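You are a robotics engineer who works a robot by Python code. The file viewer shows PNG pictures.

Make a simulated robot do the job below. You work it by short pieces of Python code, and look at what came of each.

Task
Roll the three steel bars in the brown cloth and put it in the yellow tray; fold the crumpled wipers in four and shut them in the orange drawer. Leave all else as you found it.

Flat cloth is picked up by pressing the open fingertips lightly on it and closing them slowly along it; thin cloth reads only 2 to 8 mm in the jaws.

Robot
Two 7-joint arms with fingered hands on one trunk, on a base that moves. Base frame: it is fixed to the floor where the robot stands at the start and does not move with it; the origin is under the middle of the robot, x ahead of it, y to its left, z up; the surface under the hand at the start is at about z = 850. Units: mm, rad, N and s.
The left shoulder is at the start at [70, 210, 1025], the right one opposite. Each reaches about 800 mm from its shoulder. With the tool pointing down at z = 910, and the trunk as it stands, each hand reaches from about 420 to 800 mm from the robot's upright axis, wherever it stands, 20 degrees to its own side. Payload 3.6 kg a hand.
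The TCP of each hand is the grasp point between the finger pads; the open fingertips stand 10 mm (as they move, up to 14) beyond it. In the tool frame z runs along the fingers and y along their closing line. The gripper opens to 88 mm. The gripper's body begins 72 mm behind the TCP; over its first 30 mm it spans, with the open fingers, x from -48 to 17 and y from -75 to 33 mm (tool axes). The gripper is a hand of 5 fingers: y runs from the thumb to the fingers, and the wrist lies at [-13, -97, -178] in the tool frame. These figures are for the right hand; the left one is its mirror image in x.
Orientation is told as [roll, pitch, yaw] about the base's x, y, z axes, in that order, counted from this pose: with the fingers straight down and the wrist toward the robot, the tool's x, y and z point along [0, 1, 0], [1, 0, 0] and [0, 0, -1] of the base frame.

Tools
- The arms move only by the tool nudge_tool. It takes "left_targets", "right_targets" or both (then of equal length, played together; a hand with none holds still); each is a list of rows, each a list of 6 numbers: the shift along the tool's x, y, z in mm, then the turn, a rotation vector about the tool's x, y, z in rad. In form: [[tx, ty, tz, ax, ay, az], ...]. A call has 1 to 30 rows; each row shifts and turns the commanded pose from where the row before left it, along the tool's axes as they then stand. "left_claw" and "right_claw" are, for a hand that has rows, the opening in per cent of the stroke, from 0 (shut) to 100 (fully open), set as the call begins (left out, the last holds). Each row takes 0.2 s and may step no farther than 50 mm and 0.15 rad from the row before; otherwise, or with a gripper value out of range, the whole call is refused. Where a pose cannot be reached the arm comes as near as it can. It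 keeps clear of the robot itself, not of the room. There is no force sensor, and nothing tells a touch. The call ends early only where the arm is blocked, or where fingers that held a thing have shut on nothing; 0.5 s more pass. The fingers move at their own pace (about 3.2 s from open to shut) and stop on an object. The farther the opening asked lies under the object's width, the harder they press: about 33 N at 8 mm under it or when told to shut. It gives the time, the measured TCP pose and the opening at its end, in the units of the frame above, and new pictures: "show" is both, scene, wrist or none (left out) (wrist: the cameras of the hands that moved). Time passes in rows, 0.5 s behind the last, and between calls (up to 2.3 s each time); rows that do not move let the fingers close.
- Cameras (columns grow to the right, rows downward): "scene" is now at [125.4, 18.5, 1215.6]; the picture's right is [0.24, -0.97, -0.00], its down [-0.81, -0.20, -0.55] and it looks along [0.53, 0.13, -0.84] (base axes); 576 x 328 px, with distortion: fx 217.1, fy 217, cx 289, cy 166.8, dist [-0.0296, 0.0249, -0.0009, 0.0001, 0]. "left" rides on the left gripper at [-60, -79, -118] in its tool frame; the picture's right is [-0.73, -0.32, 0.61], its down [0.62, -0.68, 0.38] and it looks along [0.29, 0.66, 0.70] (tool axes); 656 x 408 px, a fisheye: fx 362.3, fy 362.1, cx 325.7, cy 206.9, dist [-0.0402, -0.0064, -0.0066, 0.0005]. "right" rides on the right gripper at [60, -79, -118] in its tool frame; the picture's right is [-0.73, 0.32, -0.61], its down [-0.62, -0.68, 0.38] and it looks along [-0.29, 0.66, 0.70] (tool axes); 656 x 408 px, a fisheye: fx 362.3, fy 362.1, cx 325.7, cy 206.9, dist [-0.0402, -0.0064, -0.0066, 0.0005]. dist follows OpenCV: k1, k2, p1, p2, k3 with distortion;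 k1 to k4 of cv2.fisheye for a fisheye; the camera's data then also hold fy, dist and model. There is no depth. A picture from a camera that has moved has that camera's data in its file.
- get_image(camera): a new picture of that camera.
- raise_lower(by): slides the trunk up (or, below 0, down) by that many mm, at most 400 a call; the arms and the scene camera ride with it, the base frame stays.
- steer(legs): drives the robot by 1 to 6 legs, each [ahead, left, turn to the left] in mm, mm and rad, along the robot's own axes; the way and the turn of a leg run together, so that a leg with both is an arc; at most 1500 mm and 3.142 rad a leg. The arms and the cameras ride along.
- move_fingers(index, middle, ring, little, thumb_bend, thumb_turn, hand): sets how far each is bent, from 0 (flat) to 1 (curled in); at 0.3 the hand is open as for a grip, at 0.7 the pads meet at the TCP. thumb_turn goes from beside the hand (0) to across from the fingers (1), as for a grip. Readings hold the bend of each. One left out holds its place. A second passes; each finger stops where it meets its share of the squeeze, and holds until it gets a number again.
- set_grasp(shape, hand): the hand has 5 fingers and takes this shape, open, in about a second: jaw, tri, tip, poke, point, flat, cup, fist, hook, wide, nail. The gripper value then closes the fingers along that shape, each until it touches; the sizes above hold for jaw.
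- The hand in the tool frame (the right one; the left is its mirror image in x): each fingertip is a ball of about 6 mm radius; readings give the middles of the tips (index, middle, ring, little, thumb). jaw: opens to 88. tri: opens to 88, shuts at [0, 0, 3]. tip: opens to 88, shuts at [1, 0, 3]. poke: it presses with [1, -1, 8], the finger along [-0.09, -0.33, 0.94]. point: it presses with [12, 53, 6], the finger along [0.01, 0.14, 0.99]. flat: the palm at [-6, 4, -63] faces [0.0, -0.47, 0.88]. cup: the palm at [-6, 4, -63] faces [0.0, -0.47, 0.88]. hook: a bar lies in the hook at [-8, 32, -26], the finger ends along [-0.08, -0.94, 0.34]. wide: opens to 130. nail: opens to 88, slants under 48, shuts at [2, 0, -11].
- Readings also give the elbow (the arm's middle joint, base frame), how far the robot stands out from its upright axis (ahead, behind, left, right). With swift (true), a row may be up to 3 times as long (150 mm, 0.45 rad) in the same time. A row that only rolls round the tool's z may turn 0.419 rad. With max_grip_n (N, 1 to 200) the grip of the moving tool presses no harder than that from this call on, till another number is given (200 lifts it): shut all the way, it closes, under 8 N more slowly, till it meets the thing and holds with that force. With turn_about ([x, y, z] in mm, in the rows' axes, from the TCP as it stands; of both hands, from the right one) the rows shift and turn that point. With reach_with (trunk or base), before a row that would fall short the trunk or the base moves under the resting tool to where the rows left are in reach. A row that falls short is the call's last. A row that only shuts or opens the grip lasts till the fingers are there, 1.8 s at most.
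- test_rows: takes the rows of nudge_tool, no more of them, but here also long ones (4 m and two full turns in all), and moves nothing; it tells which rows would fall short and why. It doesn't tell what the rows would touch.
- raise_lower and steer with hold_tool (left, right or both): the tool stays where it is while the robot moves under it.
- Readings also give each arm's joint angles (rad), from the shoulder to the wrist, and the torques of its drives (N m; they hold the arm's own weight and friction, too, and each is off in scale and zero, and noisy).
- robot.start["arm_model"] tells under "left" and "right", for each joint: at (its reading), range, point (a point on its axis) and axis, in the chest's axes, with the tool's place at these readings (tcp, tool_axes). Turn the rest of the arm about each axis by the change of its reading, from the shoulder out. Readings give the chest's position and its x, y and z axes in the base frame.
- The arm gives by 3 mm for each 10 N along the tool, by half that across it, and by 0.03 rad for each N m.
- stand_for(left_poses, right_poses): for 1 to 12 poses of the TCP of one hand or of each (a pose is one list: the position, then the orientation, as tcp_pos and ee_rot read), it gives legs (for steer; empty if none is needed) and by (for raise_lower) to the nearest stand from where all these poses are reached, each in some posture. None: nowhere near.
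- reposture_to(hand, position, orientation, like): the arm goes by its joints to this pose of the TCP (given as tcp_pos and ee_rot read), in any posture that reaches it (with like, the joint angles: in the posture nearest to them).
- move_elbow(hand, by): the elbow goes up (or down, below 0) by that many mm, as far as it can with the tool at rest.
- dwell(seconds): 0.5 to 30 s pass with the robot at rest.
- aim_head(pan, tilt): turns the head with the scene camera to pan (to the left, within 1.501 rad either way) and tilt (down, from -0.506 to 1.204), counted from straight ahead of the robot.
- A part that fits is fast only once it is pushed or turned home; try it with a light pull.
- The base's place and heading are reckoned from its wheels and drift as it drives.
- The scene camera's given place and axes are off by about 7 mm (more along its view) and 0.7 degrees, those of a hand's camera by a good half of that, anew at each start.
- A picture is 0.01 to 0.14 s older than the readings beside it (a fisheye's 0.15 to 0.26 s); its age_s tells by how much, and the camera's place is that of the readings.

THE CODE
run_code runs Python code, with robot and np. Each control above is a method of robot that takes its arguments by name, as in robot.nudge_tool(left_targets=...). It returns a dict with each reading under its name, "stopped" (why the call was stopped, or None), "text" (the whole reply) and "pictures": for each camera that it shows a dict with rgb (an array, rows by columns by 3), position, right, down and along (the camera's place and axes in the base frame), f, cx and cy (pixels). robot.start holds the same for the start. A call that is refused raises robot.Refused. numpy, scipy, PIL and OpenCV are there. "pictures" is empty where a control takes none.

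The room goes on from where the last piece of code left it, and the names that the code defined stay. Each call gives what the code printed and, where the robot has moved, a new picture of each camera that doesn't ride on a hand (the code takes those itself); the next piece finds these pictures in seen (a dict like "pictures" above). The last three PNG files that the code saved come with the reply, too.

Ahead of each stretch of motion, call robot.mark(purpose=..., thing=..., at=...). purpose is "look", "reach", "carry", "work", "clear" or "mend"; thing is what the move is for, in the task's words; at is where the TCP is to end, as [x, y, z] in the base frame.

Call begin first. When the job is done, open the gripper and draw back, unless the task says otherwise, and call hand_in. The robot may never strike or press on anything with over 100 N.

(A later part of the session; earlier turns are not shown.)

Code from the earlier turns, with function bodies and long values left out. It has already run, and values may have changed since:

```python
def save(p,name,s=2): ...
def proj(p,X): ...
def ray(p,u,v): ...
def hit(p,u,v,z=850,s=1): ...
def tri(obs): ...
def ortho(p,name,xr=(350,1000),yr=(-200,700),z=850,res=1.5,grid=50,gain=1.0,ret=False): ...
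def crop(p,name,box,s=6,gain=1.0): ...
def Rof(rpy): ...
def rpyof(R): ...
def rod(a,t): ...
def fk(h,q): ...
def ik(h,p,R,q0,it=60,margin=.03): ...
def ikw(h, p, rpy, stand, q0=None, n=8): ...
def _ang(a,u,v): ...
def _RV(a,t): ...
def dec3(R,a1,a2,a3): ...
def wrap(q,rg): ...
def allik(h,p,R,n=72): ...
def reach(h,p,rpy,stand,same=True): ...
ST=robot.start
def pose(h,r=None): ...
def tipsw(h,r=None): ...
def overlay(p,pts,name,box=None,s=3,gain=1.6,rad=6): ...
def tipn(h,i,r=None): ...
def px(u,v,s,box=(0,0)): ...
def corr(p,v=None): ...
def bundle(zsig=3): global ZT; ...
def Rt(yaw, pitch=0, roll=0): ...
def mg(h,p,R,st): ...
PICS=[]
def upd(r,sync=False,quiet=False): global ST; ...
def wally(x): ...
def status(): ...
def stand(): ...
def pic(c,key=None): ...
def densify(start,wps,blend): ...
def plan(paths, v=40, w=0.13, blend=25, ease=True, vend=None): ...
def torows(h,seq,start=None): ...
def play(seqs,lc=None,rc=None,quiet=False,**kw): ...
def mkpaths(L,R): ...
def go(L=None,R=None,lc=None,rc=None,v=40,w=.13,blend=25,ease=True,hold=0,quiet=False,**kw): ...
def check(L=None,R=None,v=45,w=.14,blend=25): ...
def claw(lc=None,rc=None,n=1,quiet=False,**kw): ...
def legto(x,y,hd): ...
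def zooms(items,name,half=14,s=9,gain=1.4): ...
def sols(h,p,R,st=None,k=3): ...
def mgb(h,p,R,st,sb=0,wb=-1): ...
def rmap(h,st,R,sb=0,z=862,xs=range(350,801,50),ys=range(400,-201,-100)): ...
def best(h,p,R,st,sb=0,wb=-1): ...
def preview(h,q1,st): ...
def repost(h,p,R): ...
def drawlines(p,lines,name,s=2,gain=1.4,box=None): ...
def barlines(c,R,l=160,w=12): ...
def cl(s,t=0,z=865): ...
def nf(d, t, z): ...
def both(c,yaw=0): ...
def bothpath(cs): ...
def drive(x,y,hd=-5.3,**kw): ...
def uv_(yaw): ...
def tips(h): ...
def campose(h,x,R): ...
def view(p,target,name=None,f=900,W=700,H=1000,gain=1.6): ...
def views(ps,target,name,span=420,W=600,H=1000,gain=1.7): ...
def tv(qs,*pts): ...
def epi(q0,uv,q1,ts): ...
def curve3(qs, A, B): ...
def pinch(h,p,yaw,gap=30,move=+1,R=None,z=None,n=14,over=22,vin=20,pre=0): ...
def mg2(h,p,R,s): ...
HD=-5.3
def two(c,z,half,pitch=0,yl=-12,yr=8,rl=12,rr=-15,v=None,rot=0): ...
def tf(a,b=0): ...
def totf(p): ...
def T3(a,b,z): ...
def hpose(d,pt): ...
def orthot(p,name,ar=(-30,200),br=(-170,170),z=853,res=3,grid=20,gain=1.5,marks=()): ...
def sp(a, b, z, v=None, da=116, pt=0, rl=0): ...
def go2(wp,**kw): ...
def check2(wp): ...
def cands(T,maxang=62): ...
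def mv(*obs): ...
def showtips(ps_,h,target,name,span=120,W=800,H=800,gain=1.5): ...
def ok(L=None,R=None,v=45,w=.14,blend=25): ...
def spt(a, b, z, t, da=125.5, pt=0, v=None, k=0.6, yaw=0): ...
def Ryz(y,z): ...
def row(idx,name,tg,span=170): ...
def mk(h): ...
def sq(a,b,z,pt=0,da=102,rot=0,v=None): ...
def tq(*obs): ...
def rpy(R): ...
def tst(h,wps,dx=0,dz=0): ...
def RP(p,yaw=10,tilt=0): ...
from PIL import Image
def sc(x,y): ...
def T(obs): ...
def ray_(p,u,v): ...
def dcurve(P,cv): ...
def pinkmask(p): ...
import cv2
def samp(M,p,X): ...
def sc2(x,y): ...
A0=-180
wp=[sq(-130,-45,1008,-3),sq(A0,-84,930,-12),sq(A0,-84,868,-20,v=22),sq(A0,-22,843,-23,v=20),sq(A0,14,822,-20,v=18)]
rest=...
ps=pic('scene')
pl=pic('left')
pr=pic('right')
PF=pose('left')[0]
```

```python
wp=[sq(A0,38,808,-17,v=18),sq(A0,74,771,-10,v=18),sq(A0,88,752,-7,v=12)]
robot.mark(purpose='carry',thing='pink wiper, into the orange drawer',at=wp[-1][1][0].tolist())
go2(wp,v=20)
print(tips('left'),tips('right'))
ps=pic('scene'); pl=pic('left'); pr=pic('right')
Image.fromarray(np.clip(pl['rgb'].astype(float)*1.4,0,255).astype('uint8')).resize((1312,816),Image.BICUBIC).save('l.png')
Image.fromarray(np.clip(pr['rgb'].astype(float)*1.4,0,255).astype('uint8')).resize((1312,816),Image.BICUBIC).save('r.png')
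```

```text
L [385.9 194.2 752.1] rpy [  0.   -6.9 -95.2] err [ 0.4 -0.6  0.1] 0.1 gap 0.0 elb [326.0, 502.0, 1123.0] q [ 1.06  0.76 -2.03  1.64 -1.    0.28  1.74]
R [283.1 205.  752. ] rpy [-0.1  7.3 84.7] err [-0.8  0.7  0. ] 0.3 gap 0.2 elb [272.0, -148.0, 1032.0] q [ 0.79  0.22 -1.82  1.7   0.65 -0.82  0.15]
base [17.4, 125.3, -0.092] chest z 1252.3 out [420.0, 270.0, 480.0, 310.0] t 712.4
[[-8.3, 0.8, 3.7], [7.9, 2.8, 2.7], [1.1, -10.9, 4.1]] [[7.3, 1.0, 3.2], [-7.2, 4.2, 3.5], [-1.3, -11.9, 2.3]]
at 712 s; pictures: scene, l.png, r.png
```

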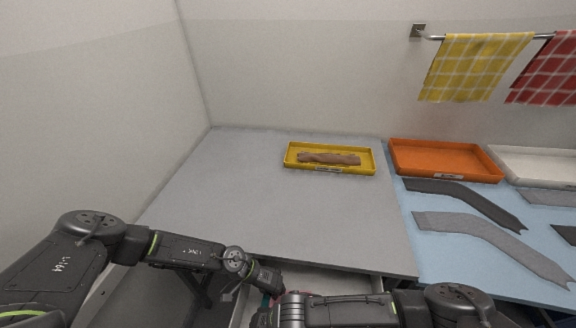

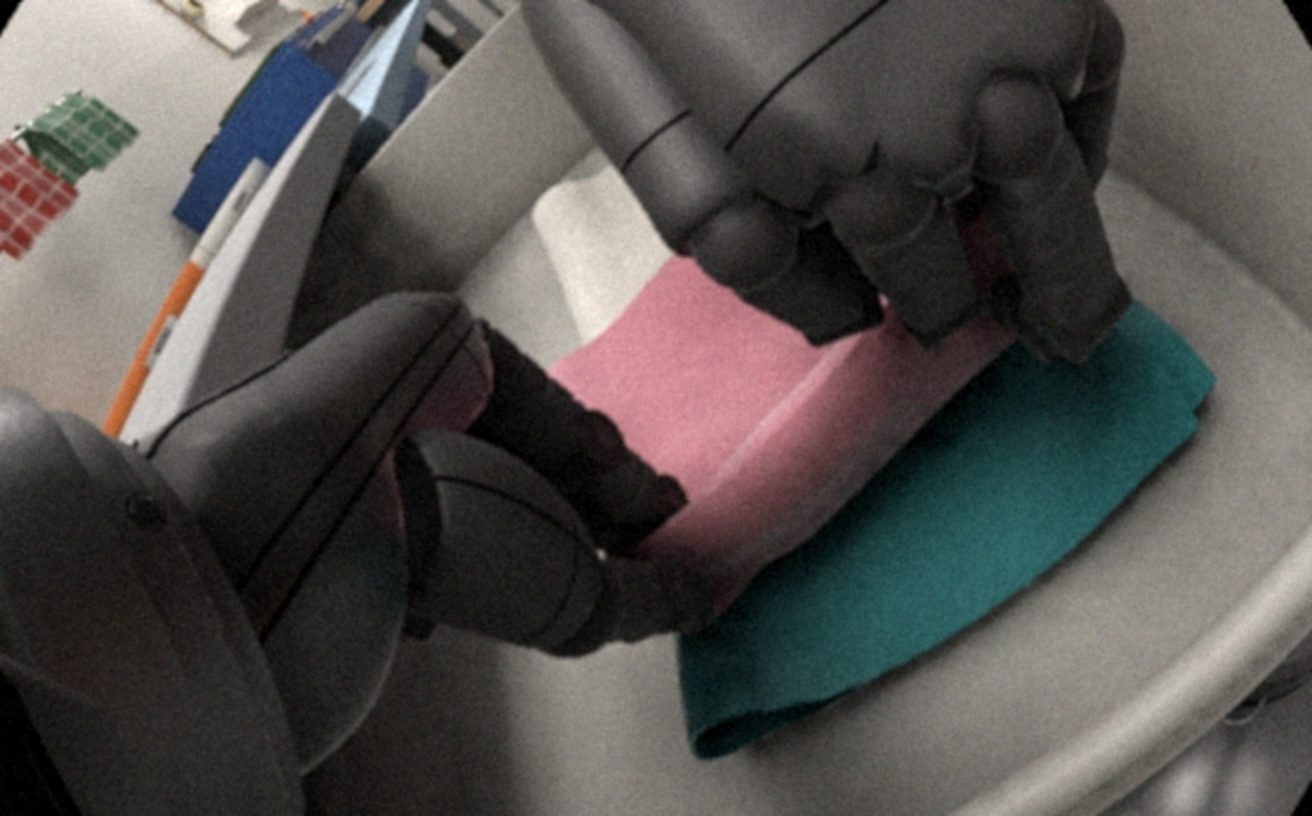

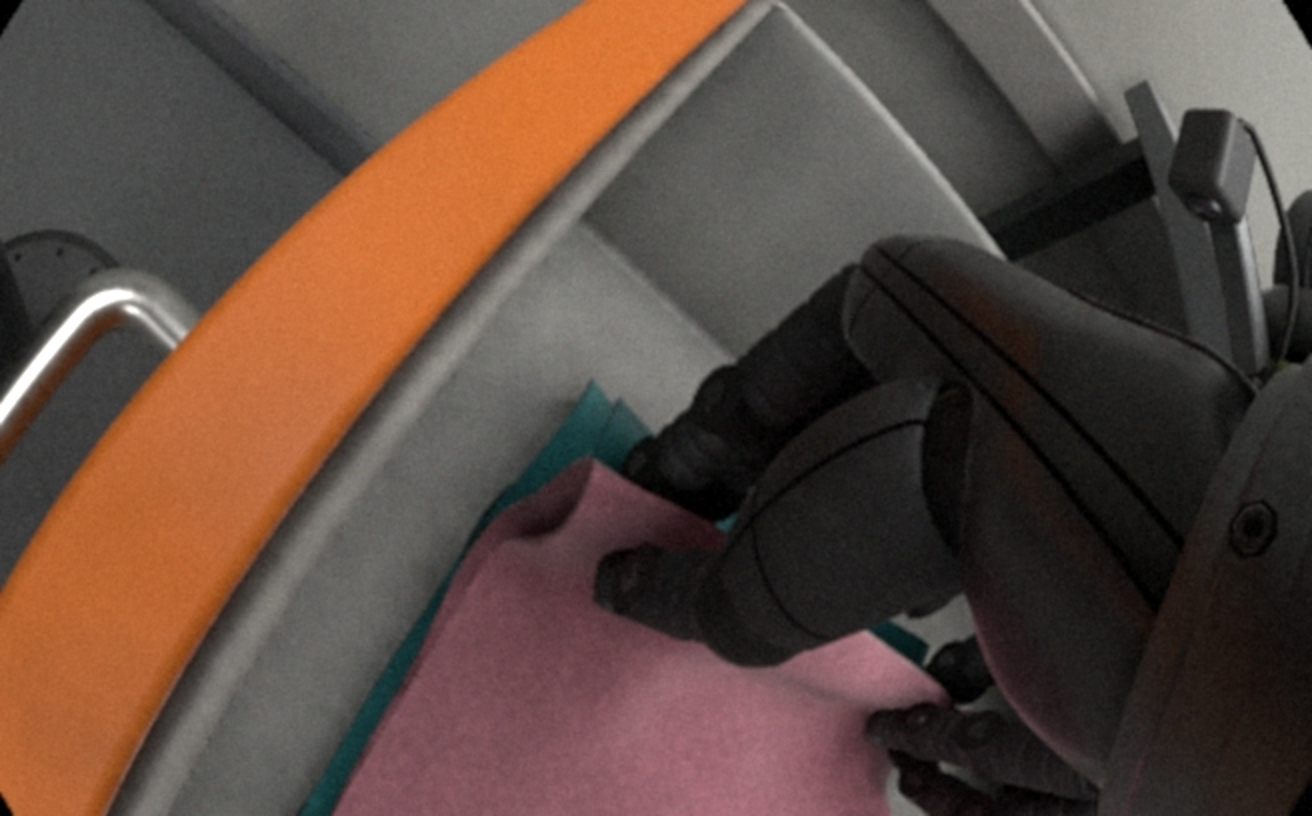

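```python
wp=[sq(A0,102,757,-6,v=10),sq(A0,120,778,-3,v=16),sq(A0+2,121,835,0,v=26),sq(-186,92,900,0,da=125)]
ok(L=[w[0] for w in wp],R=[w[1] for w in wp])
robot.mark(purpose='clear',thing='pink wiper',at=wp[-1][1][0].tolist())
claw(lc=30,rc=30,n=4,quiet=True)
go2(wp,v=26)
ps=pic('scene'); pl=pic('left'); pr=pic('right')
Image.fromarray(np.clip(pl['rgb'].astype(float)*1.4,0,255).astype('uint8')).resize((1312,816),Image.BICUBIC).save('l.png')
Image.fromarray(np.clip(pr['rgb'].astype(float)*1.4,0,255).astype('uint8')).resize((1312,816),Image.BICUBIC).save('r.png')
orthot(pl,'o.png',ar=(-250,-20),br=(-215,180),z=732,res=3)
```

```text
L [402.9 197.2 900.4] rpy [  0.   -0.1 -95.1] err [ 0.1 -0.   0.4] 0.2 gap 31.3 elb [343.0, 526.0, 1237.0] q [ 1.58  0.86 -2.2   2.04 -1.45  0.44  2.51]
R [277.3 209.5 900.1] rpy [-0.1 -0.1 84.7] err [-1.   0.7  0.1] 0.2 gap 32.0 elb [301.0, -181.0, 1076.0] q [ 0.96  0.32 -1.68  2.14  0.74 -1.01  0.29]
base [17.4, 125.3, -0.092] chest z 1251.8 out [440.0, 270.0, 500.0, 340.0] t 716.7
at 717 s; pictures: scene, l.png, r.png, o.png
```

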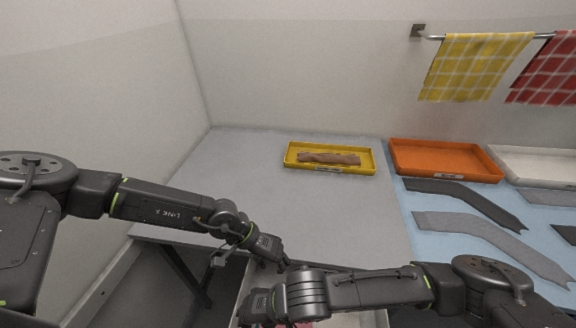

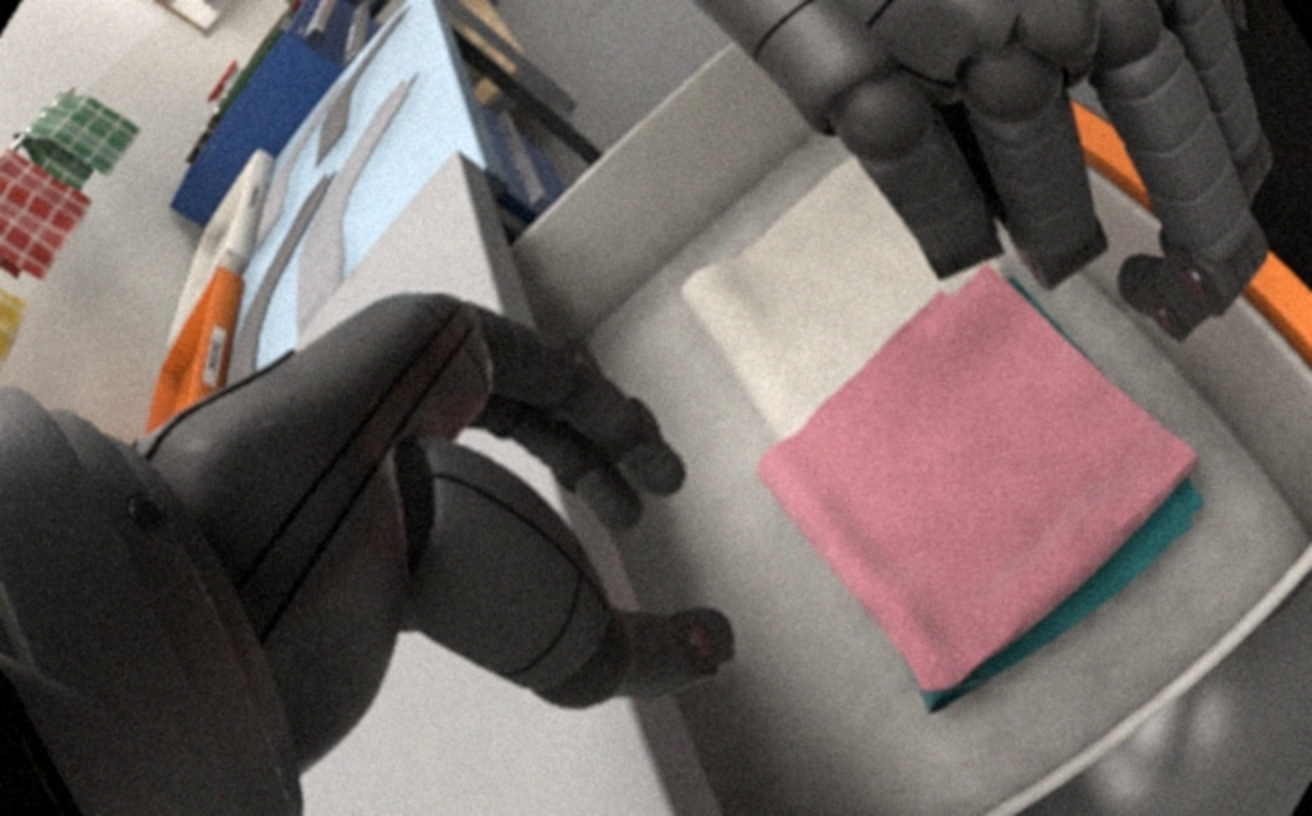

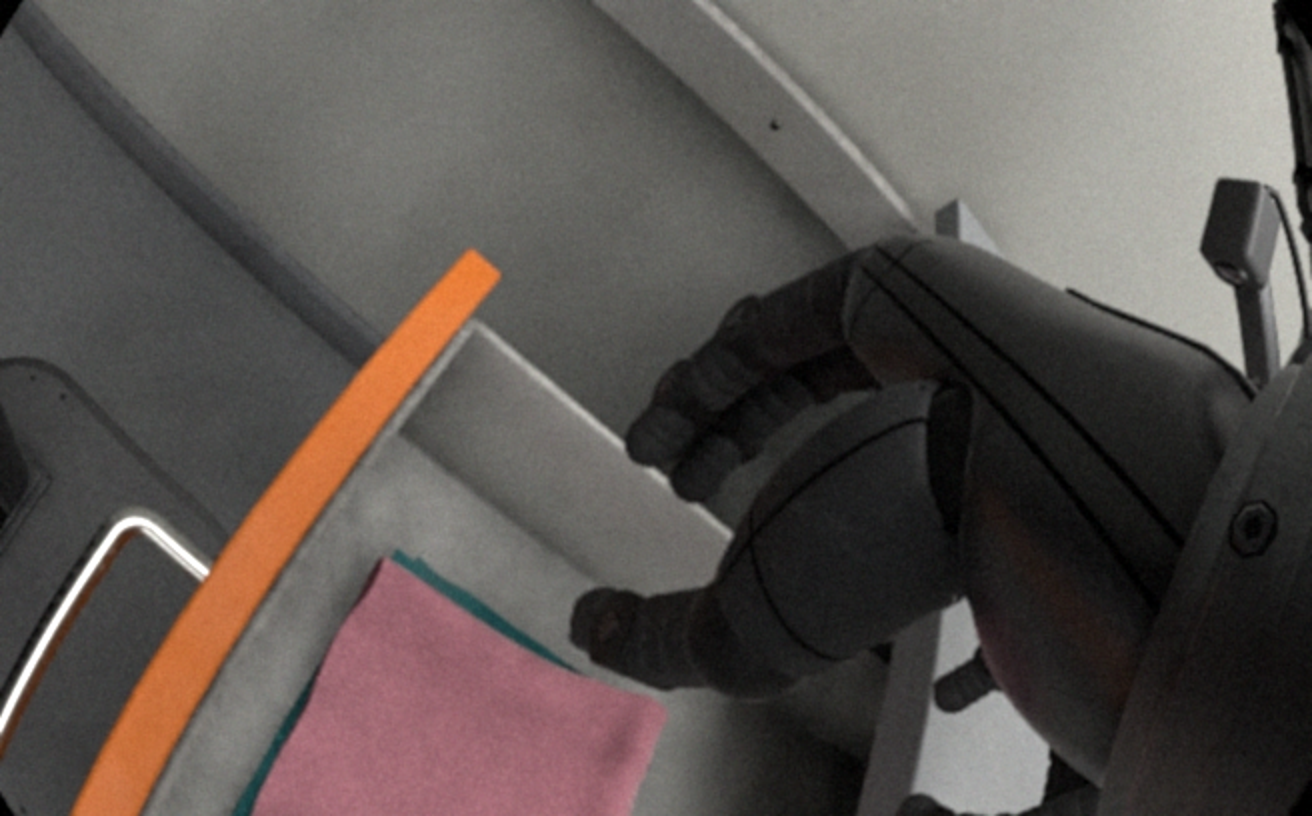

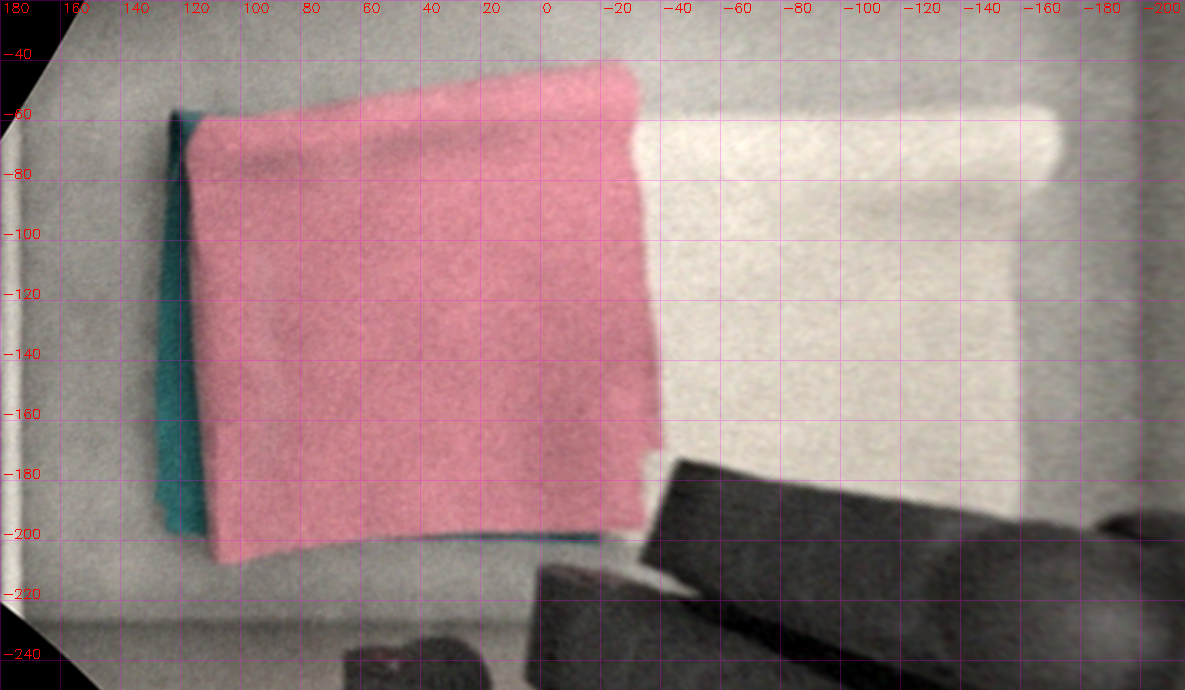

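```python
for d,pt in ((255,16),(128,22),(0,30)):
    p,R=hpose(d,pt); print(d,np.round(np.r_[totf(p),p[2]],1),np.round(p),np.round(np.degrees(rpyof(R)),1))
    sols('right',p,R,stand())
# handle corner in the right camera
for z in (742.5,747):
    print(np.round(totf(hit(pr,128/2,522/2,z=z)),1), np.round(totf(hit(pr,4/2,722/2,z=z)),1))
print(np.round(totf(hit(pr,472/2,250/2,z=820)),1),np.round(totf(hit(pr,72/2,812/2,z=820)),1))
print(ST['stands_out'] if 'stands_out' in ST else list(ST.keys()))
```

```text
255 [-295.   -44.8  733.8] [157.  83. 734.] [  0.  -16.   -0.3]
  sh 0 wr 1 [-0.18  0.5  -1.56  1.83  2.01  1.39 -1.42] [   3. -206.  973.] 0.03
  sh 0 wr 1 [-0.68  0.35 -0.96  1.83  1.71  0.92 -1.57] [-113. -157. 1010.] 0.48
  sh 0 wr 1 [-1.03 -0.06 -0.46  1.83  1.21  0.36 -1.47] [-178.  -36. 1071.] 0.13
  sh 0 wr -1 [-0.18  0.5  -1.56  1.83 -1.13 -1.39  1.73] [   3. -206.  973.] 0.03
  sh 0 wr -1 [-0.68  0.35 -0.96  1.83 -1.43 -0.92  1.57] [-113. -157. 1010.] 0.48
  sh 0 wr -1 [-1.03 -0.06 -0.46  1.83 -1.93 -0.36  1.67] [-178.  -36. 1071.] 0.13
128 [-167.1  -44.7  734.2] [284.  71. 734.] [  0.  -22.   -0.3]
  sh 0 wr 1 [-0.14  0.45 -1.25  1.78  2.06  1.12 -1.53] [  26. -195.  965.] 0.29
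  sh 0 wr 1 [-0.49  0.24 -0.78  1.78  1.86  0.74 -1.73] [ -64. -131.  975.] 0.64
  sh 0 wr 1 [-0.72 -0.09 -0.42  1.78  1.67  0.33 -1.88] [-110.  -35. 1005.] 0.31
  sh 0 wr -1 [-0.14  0.45 -1.25  1.78 -1.08 -1.12  1.61] [  26. -195.  965.] 0.29
  sh 0 wr -1 [-0.49  0.24 -0.78  1.78 -1.28 -0.73  1.41] [ -64. -131.  975.] 0.64
  sh 0 wr -1 [-0.72 -0.09 -0.42  1.78 -1.47 -0.33  1.26] [-110.  -35. 1005.] 0.31
0 [-38.  -44.6 734.7] [413.  59. 735.] [  0.  -30.   -0.3]
  sh 0 wr 1 [-0.2   0.17 -0.73  1.55  1.87  0.64 -1.64] [  25. -119.  948.] 0.57
  sh 0 wr 1 [-0.11  0.25 -0.88  1.55  1.94  0.76 -1.58] [  47. -144.  949.] 0.65
  sh 0 wr 1 [ 0.67  0.36 -2.    1.55  2.51  1.4  -1.04] [ 234. -189. 1013.] 0.01
  sh 0 wr -1 [-0.2   0.17 -0.73  1.55 -1.27 -0.64  1.5 ] [  25. -119.  948.] 0.57
  sh 0 wr -1 [-0.11  0.25 -0.88  1.55 -1.2  -0.76  1.56] [  47. -144.  949.] 0.65
  sh 0 wr -1 [ 0.67  0.36 -2.    1.55 -0.64 -1.4   2.1 ] [ 234. -189. 1013.] 0.01
[-296.8   58.8] [-297.8  -38.1]
[-295.9   58. ] [-296.9  -37.3]
[-254.9  196.7] [-255.7  -30. ]
['stopped', 'text', 'clock', 'left_tcp_pos', 'left_ee_rot', 'left_finger_gap', 'left_shape', 'left_bend', 'left_fingertips', 'left_joint angles', 'left_joint torques', 'left_elbow', 'right_tcp_pos', 'right_ee_rot', 'right_finger_gap', 'right_shape', 'right_bend', 'right_fingertips', 'right_joint angles', 'right_joint torques', 'right_elbow', "left joints allow a turn about the tool's z of", "right joints allow a turn about the tool's z of", 'trunk travel left (down, up)', 'robot x, y, heading', 'stands out', 'chest position', 'chest axes', 'head pan, tilt', 'pictures']
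at 717 s; pictures: none, as the robot has not moved
```

```python
p0,R0=hpose(255,16)
up=p0-R0[:,2]*0+np.array([-8,0,115.])
Rw=[(T3(-205,20,905),Rt(HD+50,5)),(T3(-270,-40,880),Rt(HD+15,12)),(p0+np.array([-6,0,55.]),R0),(p0,R0,14)]
Lw=[(T3(-60,150,925),Rt(HD-70,3)),(T3(-55,220,950),Rt(HD-45,8)),(T3(-50,260,965),Rt(HD-30,10)),(T3(-50,275,970),Rt(HD-25,10))]
check(L=Lw,R=Rw)
push=[hpose(d,pt) for d,pt in ((200,19),(128,23),(50,28),(0,30))]
check(R=Rw+push)
print(ST['chest position'],ST['chest axes'],ST['trunk travel left (down, up)'])
```

```text
every row is in reach
left fingertips at the last pose, as now bent (base frame): [[443.0, 361.0, 977.0], [451.0, 374.0, 977.0], [418.0, 410.0, 1010.0], [420.0, 419.0, 1014.0], [415.0, 387.0, 959.0]]
right fingertips at the last pose, as now bent (base frame): [[178.0, 90.0, 737.0], [178.0, 76.0, 737.0], [138.0, 63.0, 777.0], [135.0, 53.0, 782.0], [136.0, 84.0, 726.0]]
every row is in reach
right fingertips at the last pose, as now bent (base frame): [[431.0, 67.0, 750.0], [431.0, 53.0, 750.0], [376.0, 39.0, 765.0], [372.0, 29.0, 768.0], [400.0, 60.0, 719.0]]
[18.7, 128.7, 1251.8] [[0.9955, -0.0951, -0.0025], [0.095, 0.9955, -0.0008], [0.0026, 0.0005, 1.0]] [-788.0, 152.0]
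at 717 s; pictures: scene
```

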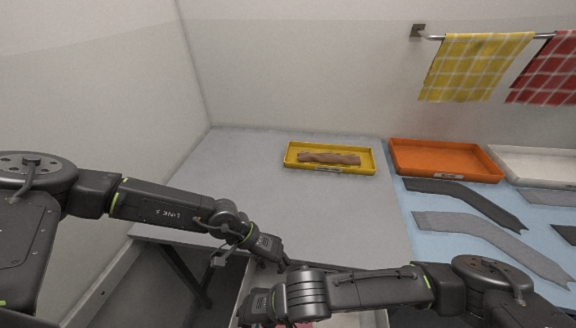

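```python
Rw=[(T3(-205,20,905),Rt(HD+50,5)),(T3(-272,-38,880),Rt(HD+17,12)),(p0+np.array([-7,0,48.]),R0,22)]
Lw=[(T3(-60,155,927),Rt(HD-68,3)),(T3(-55,225,952),Rt(HD-42,8)),(T3(-50,272,968),Rt(HD-25,10))]
ok(L=Lw,R=Rw)
robot.mark(purpose='reach',thing='handle of the orange drawer',at=p0.tolist())
go(L=Lw,R=Rw,rc=28,v=30)
pr=pic('right'); pl=pic('left')
im=Image.fromarray(np.clip(pr['rgb'].astype(float)*1.6,0,255).astype('uint8')).resize((1312,816),Image.BICUBIC)
from PIL import ImageDraw
dr=ImageDraw.Draw(im)
for b in range(-100,63,10):
    u,v=np.array(proj(pr,T3(-297.5,b,742.5))).ravel()[:2]*2; dr.ellipse((u-3,v-3,u+3,v+3),fill='red')
im.save('r.png')
Image.fromarray(np.clip(pl['rgb'].astype(float)*1.4,0,255).astype('uint8')).resize((1312,816),Image.BICUBIC).save('l.png')
print(ST['right_joint torques'])
```

```text
L [430.4 375.3 967.6] rpy [  0.  -26.5 -30.5] err [ 0.1 -0.2 -0.4] 16.5 gap 31.3 elb [109.0, 638.0, 1235.0] q [ 1.52  1.73 -2.23  2.34 -0.58 -0.28  1.76]
R [149.7  83.8 782.1] rpy [  0.1 -16.   -0.2] err [-0.4  1.1  0.3] 16.0 gap 29.0 elb [-88.0, -194.0, 1007.0] q [-0.56  0.49 -1.19  2.02 -1.31 -1.16  1.49]
base [17.4, 125.3, -0.092] chest z 1251.9 out [430.0, 270.0, 590.0, 400.0] t 721.5
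[-4.36, -0.19, -1.8, 4.1, -0.61, 0.13, 0.04]
at 721 s; pictures: scene, r.png, l.png
```

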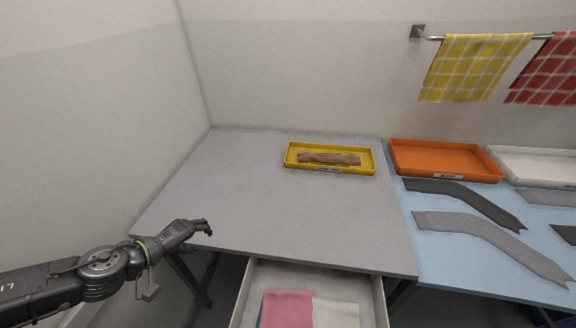

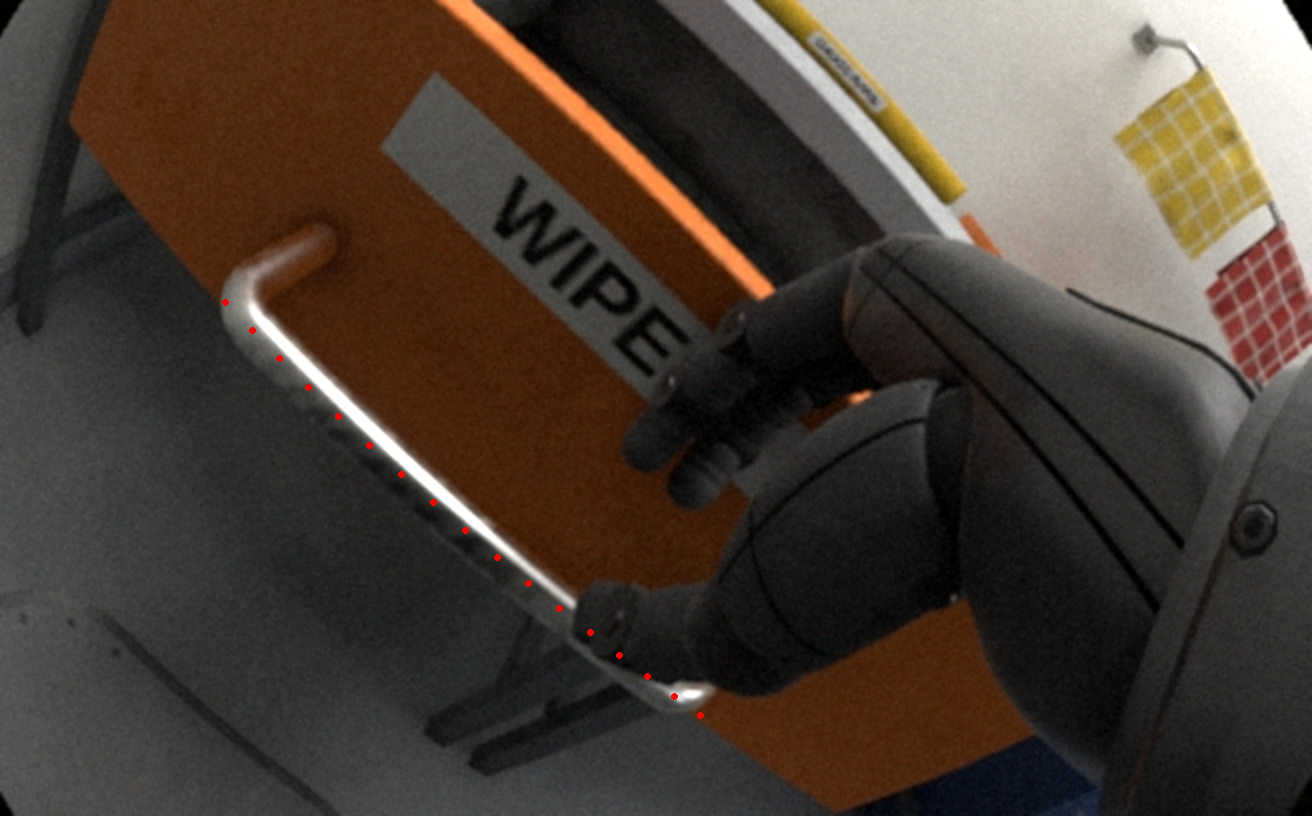

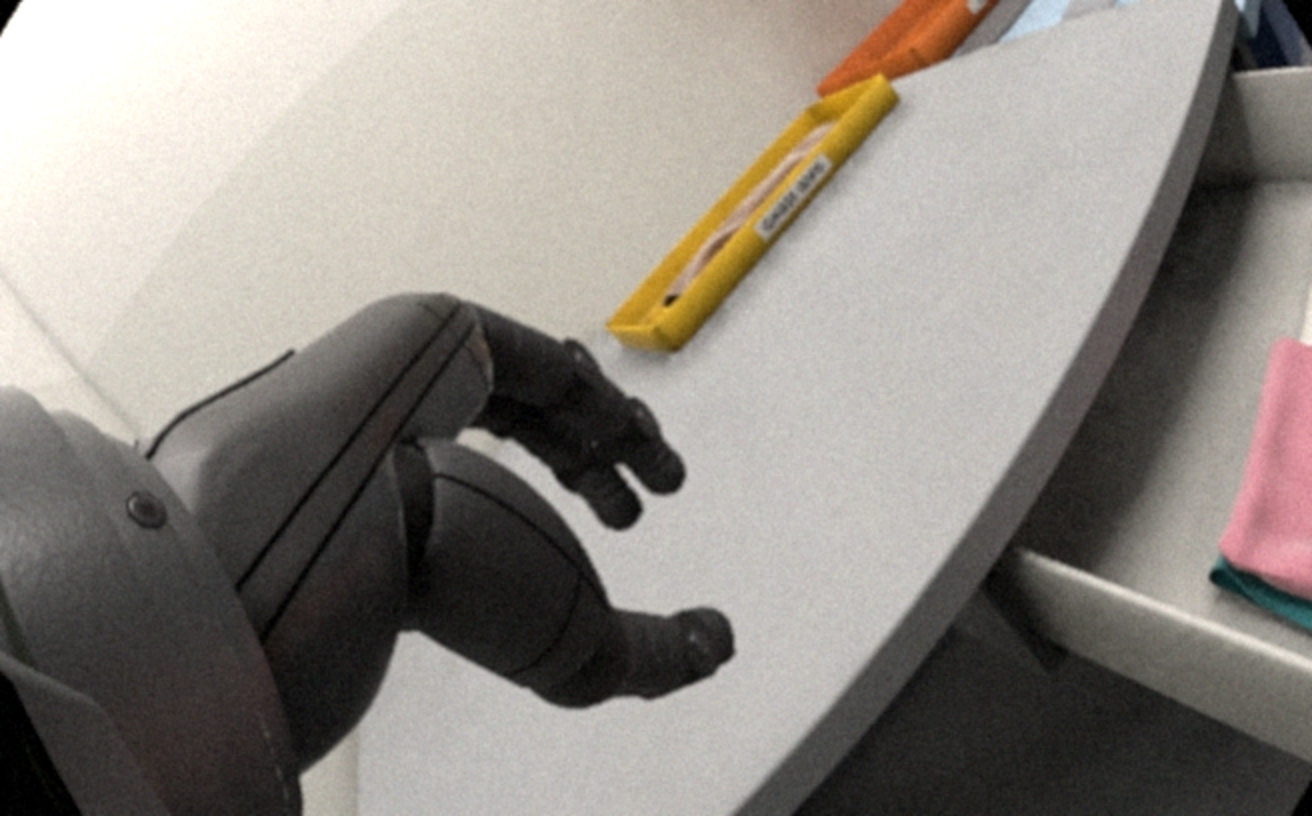

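```python
R0=np.array([[0,1,0],[1,0,0],[0,0,-1.]])
status()
ph,Rh=hpose(255,16); print(ph,p0)
pushw=[hpose(d,pt) for d,pt in ((200,19),(128,23),(50,28),(0,30))]
check(R=[(ph,Rh)]+pushw)
print([np.round(np.degrees(rpyof(x[1])),1) for x in pushw])
```

```text
L [430.4 375.3 967.6] rpy [  0.  -26.5 -30.5] err [ 0.1 -0.2 -0.4] 0.5 gap 31.3 elb [109.0, 638.0, 1235.0] q [ 1.52  1.73 -2.23  2.34 -0.58 -0.28  1.76]
R [149.7  83.8 782.1] rpy [  0.1 -16.   -0.2] err [-0.4  1.1  0.3] 0.2 gap 29.0 elb [-88.0, -194.0, 1007.0] q [-0.56  0.49 -1.19  2.02 -1.31 -1.16  1.49]
base [17.4, 125.3, -0.092] chest z 1251.9 out [430.0, 270.0, 590.0, 400.0] t 721.5
[157.09592805  82.6596493  733.84864474] [157.09592805  82.6596493  733.84864474]
every row is in reach
right fingertips at the last pose, as now bent (base frame): [[431.0, 67.0, 743.0], [430.0, 53.0, 742.0], [384.0, 39.0, 773.0], [380.0, 29.0, 777.0], [396.0, 60.0, 723.0]]
[array([ -0. , -19. ,  -0.3]), array([  0. , -23. ,  -0.3]), array([ -0. , -28. ,  -0.3]), array([  0. , -30. ,  -0.3])]
at 721 s; pictures: scene
```

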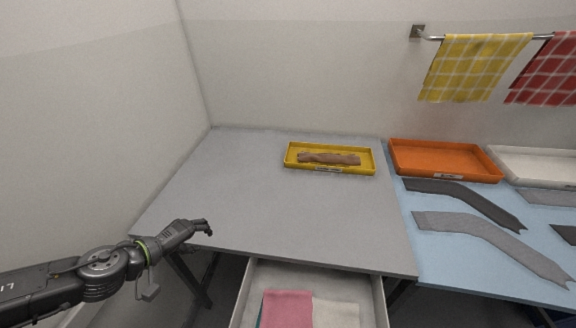

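```python
robot.mark(purpose='reach',thing='handle of the orange drawer',at=ph.tolist())
go(R=[(ph,Rh,14)],quiet=True)
claw(rc=0,n=2,max_grip_n=30)
print(tips('right'),ST['right_joint torques'])
g=ST['right_finger_gap']
assert min(np.linalg.norm(np.array(tips('right')[i])-np.array(tips('right')[2])) for i in (0,1))>12.5, 'no bar'
pushw=[hpose(200,19),hpose(128,23),hpose(50,28),hpose(14,30)+(12,),hpose(-1,30)+(5,)]
robot.mark(purpose='work',thing='orange drawer, shut it',at=pushw[-1][0].tolist())
go(R=pushw,v=22)
print(tips('right'),ST['right_joint torques'])
pr=pic('right'); pl=pic('left'); ps=pic('scene')
Image.fromarray(np.clip(pr['rgb'].astype(float)*1.6,0,255).astype('uint8')).resize((1312,816),Image.BICUBIC).save('r.png')
Image.fromarray(np.clip(pl['rgb'].astype(float)*1.4,0,255).astype('uint8')).resize((1312,816),Image.BICUBIC).save('l.png')
```

```text
L [430.3 375.1 967.7] rpy [  0.  -26.5 -30.6] err [-0.  -0.4 -0.3] 0.5 gap 31.3 elb [109.0, 638.0, 1235.0] q [ 1.52  1.73 -2.23  2.34 -0.58 -0.28  1.76]
R [157.1  82.7 730.9] rpy [  0.  -16.1  -0.3] err [ 0.   0.  -2.9] 0.1 gap 0.0 elb [-74.0, -182.0, 994.0] q [-0.5   0.44 -1.17  1.83 -1.32 -1.09  1.63]
base [17.3, 125.3, -0.092] chest z 1251.8 out [430.0, 270.0, 590.0, 380.0] t 725.4
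[[7.4, 3.4, 3.1], [-8.0, -1.1, 0.3], [1.2, -4.4, 0.9]] [-2.6, -2.73, -1.63, 7.76, -2.3, 0.12, 0.19]
Traceback (most recent call last):
  File "code307", line 6, in <module>
    assert min(np.linalg.norm(np.array(tips('right')[i])-np.array(tips('right')[2])) for i in (0,1))>12.5, 'no bar'
           ^^^^^^^^^^^^^^^^^^^^^^^^^^^^^^^^^^^^^^^^^^^^^^^^^^^^^^^^^^^^^^^^^^^^^^^^^^^^^^^^^^^^^^^^^^^^^^
AssertionError: no bar
at 725 s; pictures: scene
```

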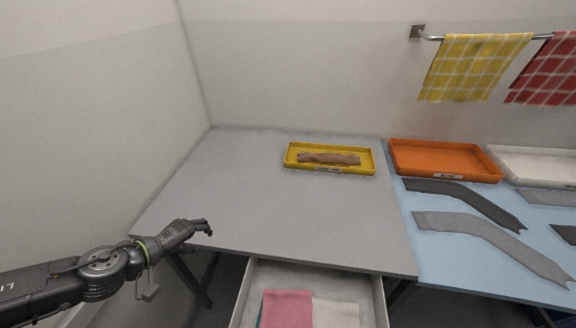

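```python
pr=pic('right')
Image.fromarray(np.clip(pr['rgb'].astype(float)*2.0,0,255).astype('uint8')).crop((150,100,550,400)).resize((1200,900),Image.BICUBIC).save('r.png')
```

```text
at 725 s; pictures: r.png
```

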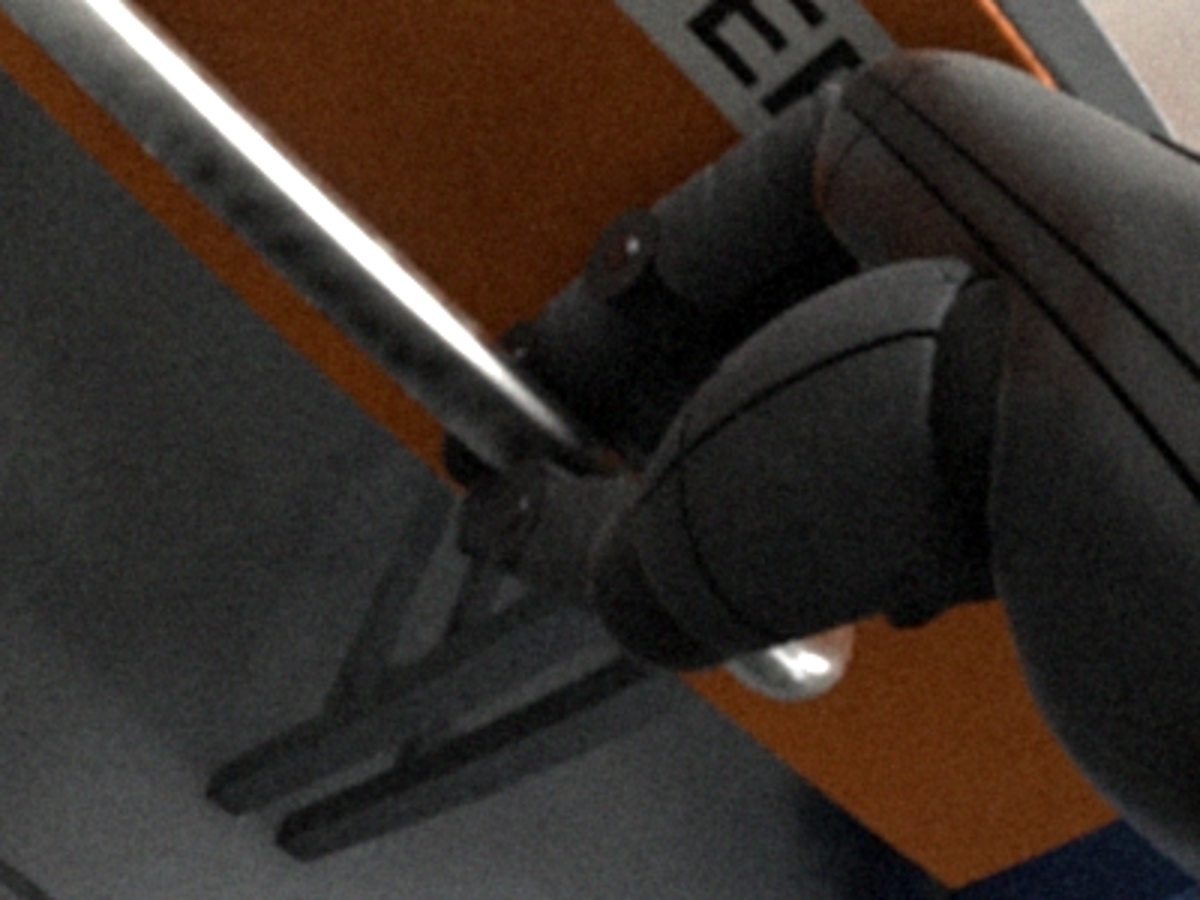

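```python
def hp(d,pt,v=None):
    p,R=hpose(d,pt); p=p+np.array([0,0,-2.0])
    return (p,R) if v is None else (p,R,v)
pushw=[hp(200,19),hp(128,23),hp(50,28),hp(14,30,12),hp(-1,30,5)]
robot.mark(purpose='work',thing='orange drawer, shut it',at=pushw[-1][0].tolist())
go(R=pushw,v=22)
print(tips('right'),ST['right_joint torques'])
pr=pic('right'); pl=pic('left'); ps=pic('scene')
Image.fromarray(np.clip(pr['rgb'].astype(float)*1.6,0,255).astype('uint8')).resize((1312,816),Image.BICUBIC).save('r.png')
Image.fromarray(np.clip(pl['rgb'].astype(float)*1.4,0,255).astype('uint8')).resize((1312,816),Image.BICUBIC).save('l.png')
```

```text
L [430.9 375.1 967.4] rpy [  0.  -26.4 -30.6] err [ 0.6 -0.4 -0.6] 0.4 gap 31.3 elb [108.0, 638.0, 1235.0] q [ 1.52  1.73 -2.23  2.34 -0.58 -0.27  1.75]
R [413.7  59.6 730.3] rpy [ -0.1 -30.2  -0.4] err [-0.3  0.6 -2.4] 0.3 gap 0.0 elb [64.0, -156.0, 951.0] q [-0.04  0.3  -0.99  1.53 -1.17 -0.83  1.63]
base [17.4, 125.3, -0.092] chest z 1251.6 out [430.0, 270.0, 590.0, 350.0] t 729.5
[[7.0, 1.6, 2.1], [-7.2, -3.7, -1.6], [0.2, -4.2, 2.4]] [8.51, -3.99, 2.28, 9.06, -2.16, 0.36, 0.21]
at 730 s; pictures: scene, r.png, l.png
```

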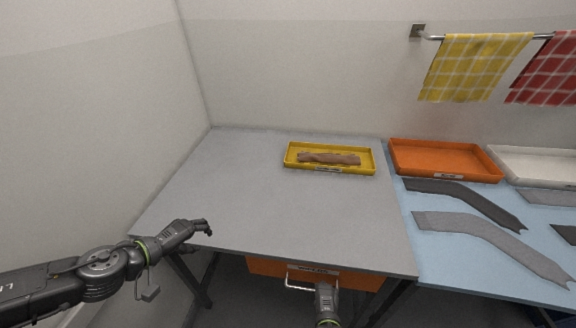

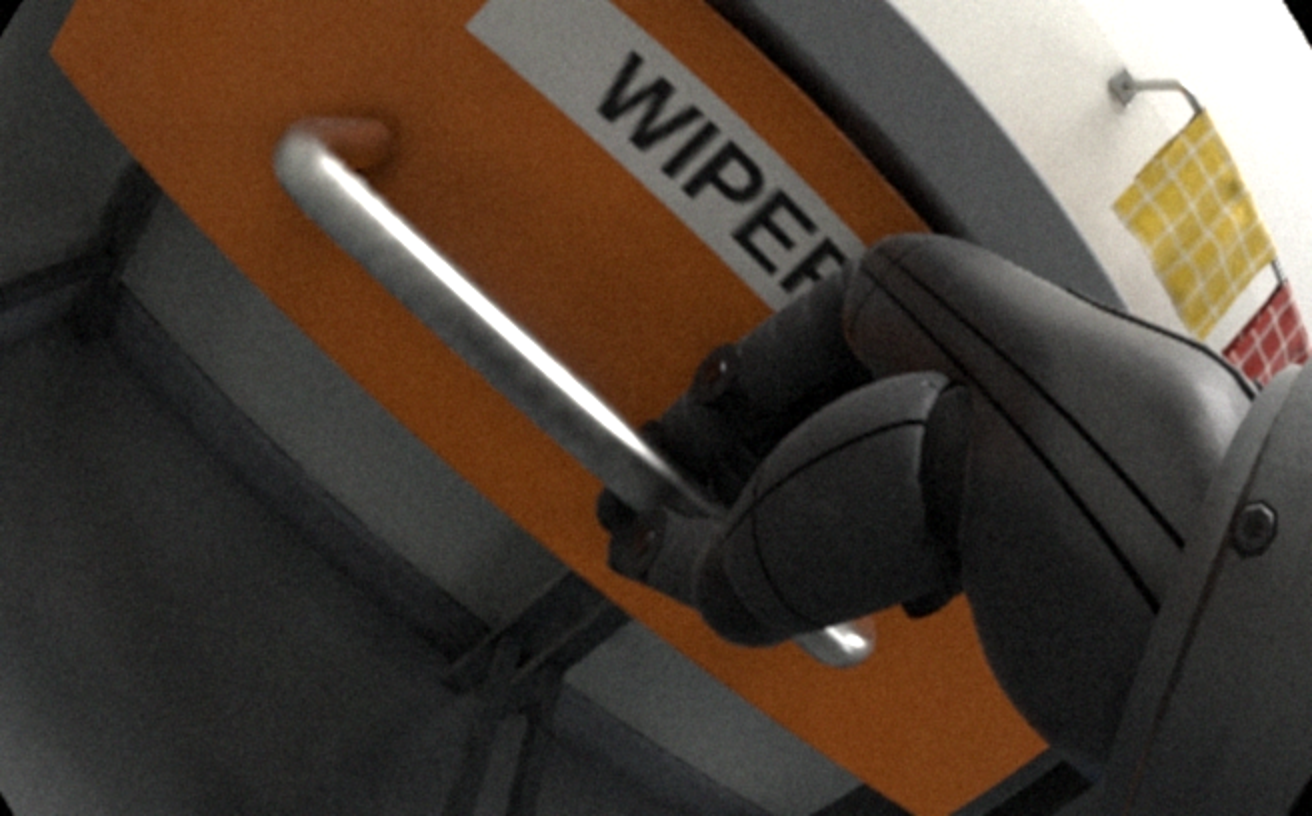

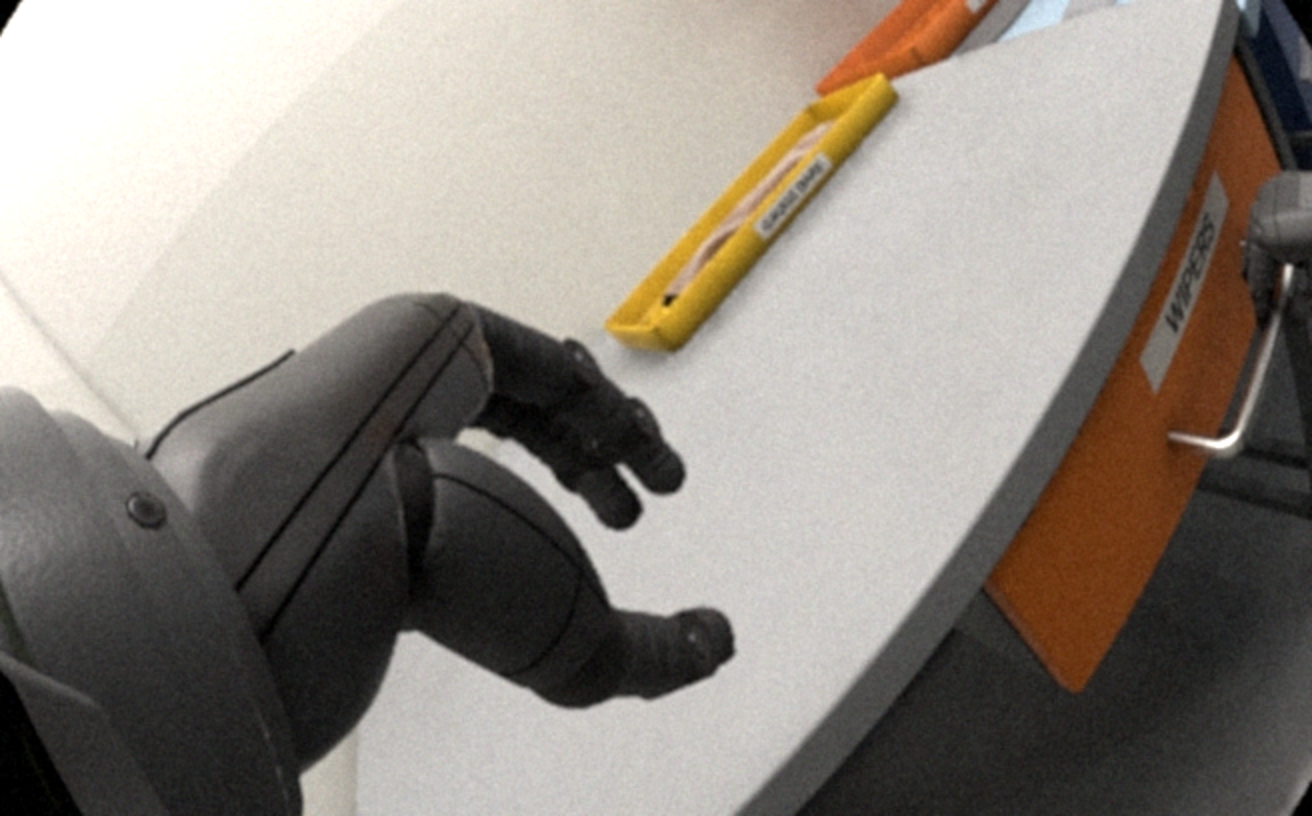

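```python
T([(pr,467/2,27/2),(pl,1154/2,393/2)])
T([(pr,51/2,50/2),(pl,1075/2,692/2)])
T([(pr,303/2,152/2),(pl,1228/2,445/2)])
# table edge: lower and upper front edge, both cameras
def plane_line(p,uvs):
    o=np.array(p['position']); ds=[]
    for u,v in uvs:
        X=hit(p,u,v,z=o[2]-100); X2=hit(p,u,v,z=o[2]+100)
        ds.append((X,X2))
    return ds
for u,v in [(1005,560),(830,785),(1120,330)]:
    print('table low edge',np.round(totf(hit(pl,u/2,v/2,z=826)),1))
for u,v in [(1065,390),(900,610),(1150,210),(760,785)]:
    print('table top edge',np.round(totf(hit(pl,u/2,v/2,z=851)),1))
print([k for k in PICS.keys()][:80])
```

```text
[ 2. 61.] [462. 161. 778.] ([0.4, 0.4],)
[  3. 196.] [476. 295. 692.] ([0.7, 0.7],)
[-36.  58.] [424. 162. 742.] ([0.7, 0.7],)
table low edge [ -7.5 190.9]
table low edge [ -8.5 300.8]
table low edge [ 2.9 64.5]
table top edge [ -7.9 123.4]
table top edge [-1.000e-01  2.334e+02]
table top edge [-3.6  5.7]
table top edge [ -4.1 315.3]
Traceback (most recent call last):
  File "code310", line 15, in <module>
    print([k for k in PICS.keys()][:80])
                      ^^^^^^^^^
AttributeError: 'list' object has no attribute 'keys'
at 730 s; pictures: none, as the robot has not moved
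```

```python
t0=np.array(ST['right_joint torques']); pl0=pl
pe=hp(-5,30,3)
robot.mark(purpose='work',thing='orange drawer, press it home',at=pe[0].tolist())
go(R=[pe])
print(tips('right'),np.round(np.array(ST['right_joint torques'])-t0,2))
pr=pic('right'); pl=pic('left')
def shift(a,b,box):
    x0,y0,x1,y1=box
    A=cv2.cvtColor(a['rgb'],cv2.COLOR_RGB2GRAY)[y0:y1,x0:x1].astype(np.float32); B=cv2.cvtColor(b['rgb'],cv2.COLOR_RGB2GRAY)[y0:y1,x0:x1].astype(np.float32)
    W=np.eye(2,3,dtype=np.float32)
    _,W=cv2.findTransformECC(A,B,W,cv2.MOTION_TRANSLATION,(3,100,1e-5),None,5)
    return W[:,2].round(2)
print('handle',shift(pl0,pl,(590,190,640,240)),'corner',shift(pl0,pl,(520,320,565,360)),'tray',shift(pl0,pl,(300,130,380,185)))
print('px per mm',np.array(proj(pl,T3(-35,58,742)))-np.array(proj(pl,T3(-36,58,742))))
```

```text
L [429.9 375.4 967.7] rpy [  0.  -26.5 -30.6] err [-0.4 -0.1 -0.3] 0.5 gap 31.3 elb [107.0, 638.0, 1235.0] q [ 1.52  1.73 -2.23  2.34 -0.58 -0.27  1.75]
R [415.1  59.9 730.2] rpy [ -0.1 -30.3  -0.4] err [-2.9  1.3 -2.5] 0.4 gap 0.0 elb [65.0, -155.0, 951.0] q [-0.03  0.3  -0.99  1.53 -1.17 -0.83  1.63]
base [17.3, 125.3, -0.092] chest z 1251.5 out [430.0, 270.0, 590.0, 350.0] t 730.5
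[[7.3, 0.1, 2.7], [-8.2, -5.2, -1.0], [-0.7, -4.8, 1.0]] [ 3.89 -0.29  1.97  0.33 -0.59 -0.39  0.02]
handle [-0.78 -0.39] corner [-0.55 -0.35] tray [0.3  0.04]
px per mm [-0.73168684 -0.15001938]
at 731 s; pictures: scene
```

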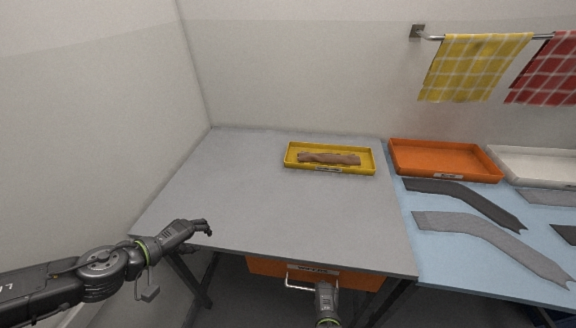

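```python
pa,Ra=hp(-1.5,30)
pb=pa-Ra[:,2]*48
pc=T3(-150,-150,900)
ok(R=[(pa,Ra),(pb,Ra),(pc,Rt(HD+8,20))])
robot.mark(purpose='clear',thing='handle of the orange drawer',at=pc.tolist())
go(R=[(pa,Ra,2)],rc=30,hold=4,quiet=True)
print(tips('right'))
assert ST['right_finger_gap']>24
go(R=[(pb,Ra,18),(pc,Rt(HD+8,20))],v=30)
pr=pic('right'); pl2=pic('left'); ps=pic('scene')
print('handle',shift(pl,pl2,(590,200,630,240)),'corner',shift(pl,pl2,(520,320,565,360)),'tray',shift(pl,pl2,(300,130,380,185)))
Image.fromarray(np.clip(pr['rgb'].astype(float)*1.3,0,255).astype('uint8')).resize((1312,816),Image.BICUBIC).save('r.png')
Image.fromarray(np.clip(pl2['rgb'].astype(float)*1.3,0,255).astype('uint8')).resize((1312,816),Image.BICUBIC).save('l.png')
Image.fromarray(np.clip(ps['rgb'].astype(float)*1.2,0,255).astype('uint8')).resize((1440,820),Image.LANCZOS).save('s.png')
```

```text
right hand would fall short: row 6 (row 6: joint 4 at its end (1 is at the shoulder); short by 9.0 mm and 0.017 rad; the last pose is in reach with the trunk moved by 50.0 mm; with reach_with the robot looks for a place from which the rows are in reach)
right fingertips at the last pose, as now bent (base frame): [[291.0, -27.0, 898.0], [286.0, -43.0, 900.0], [269.0, -57.0, 951.0], [268.0, -67.0, 955.0], [287.0, -35.0, 898.0]]
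Traceback (most recent call last):
  File "code312", line 4, in <module>
    ok(R=[(pa,Ra),(pb,Ra),(pc,Rt(HD+8,20))])
    ~~^^^^^^^^^^^^^^^^^^^^^^^^^^^^^^^^^^^^^^
  File "code164", line 8, in ok
    if not t.startswith('every row'): print(t[:600]); raise RuntimeError('not in reach')
                                                      ^^^^^^^^^^^^^^^^^^^^^^^^^^^^^^^^^^
RuntimeError: not in reach
at 731 s; pictures: scene
```

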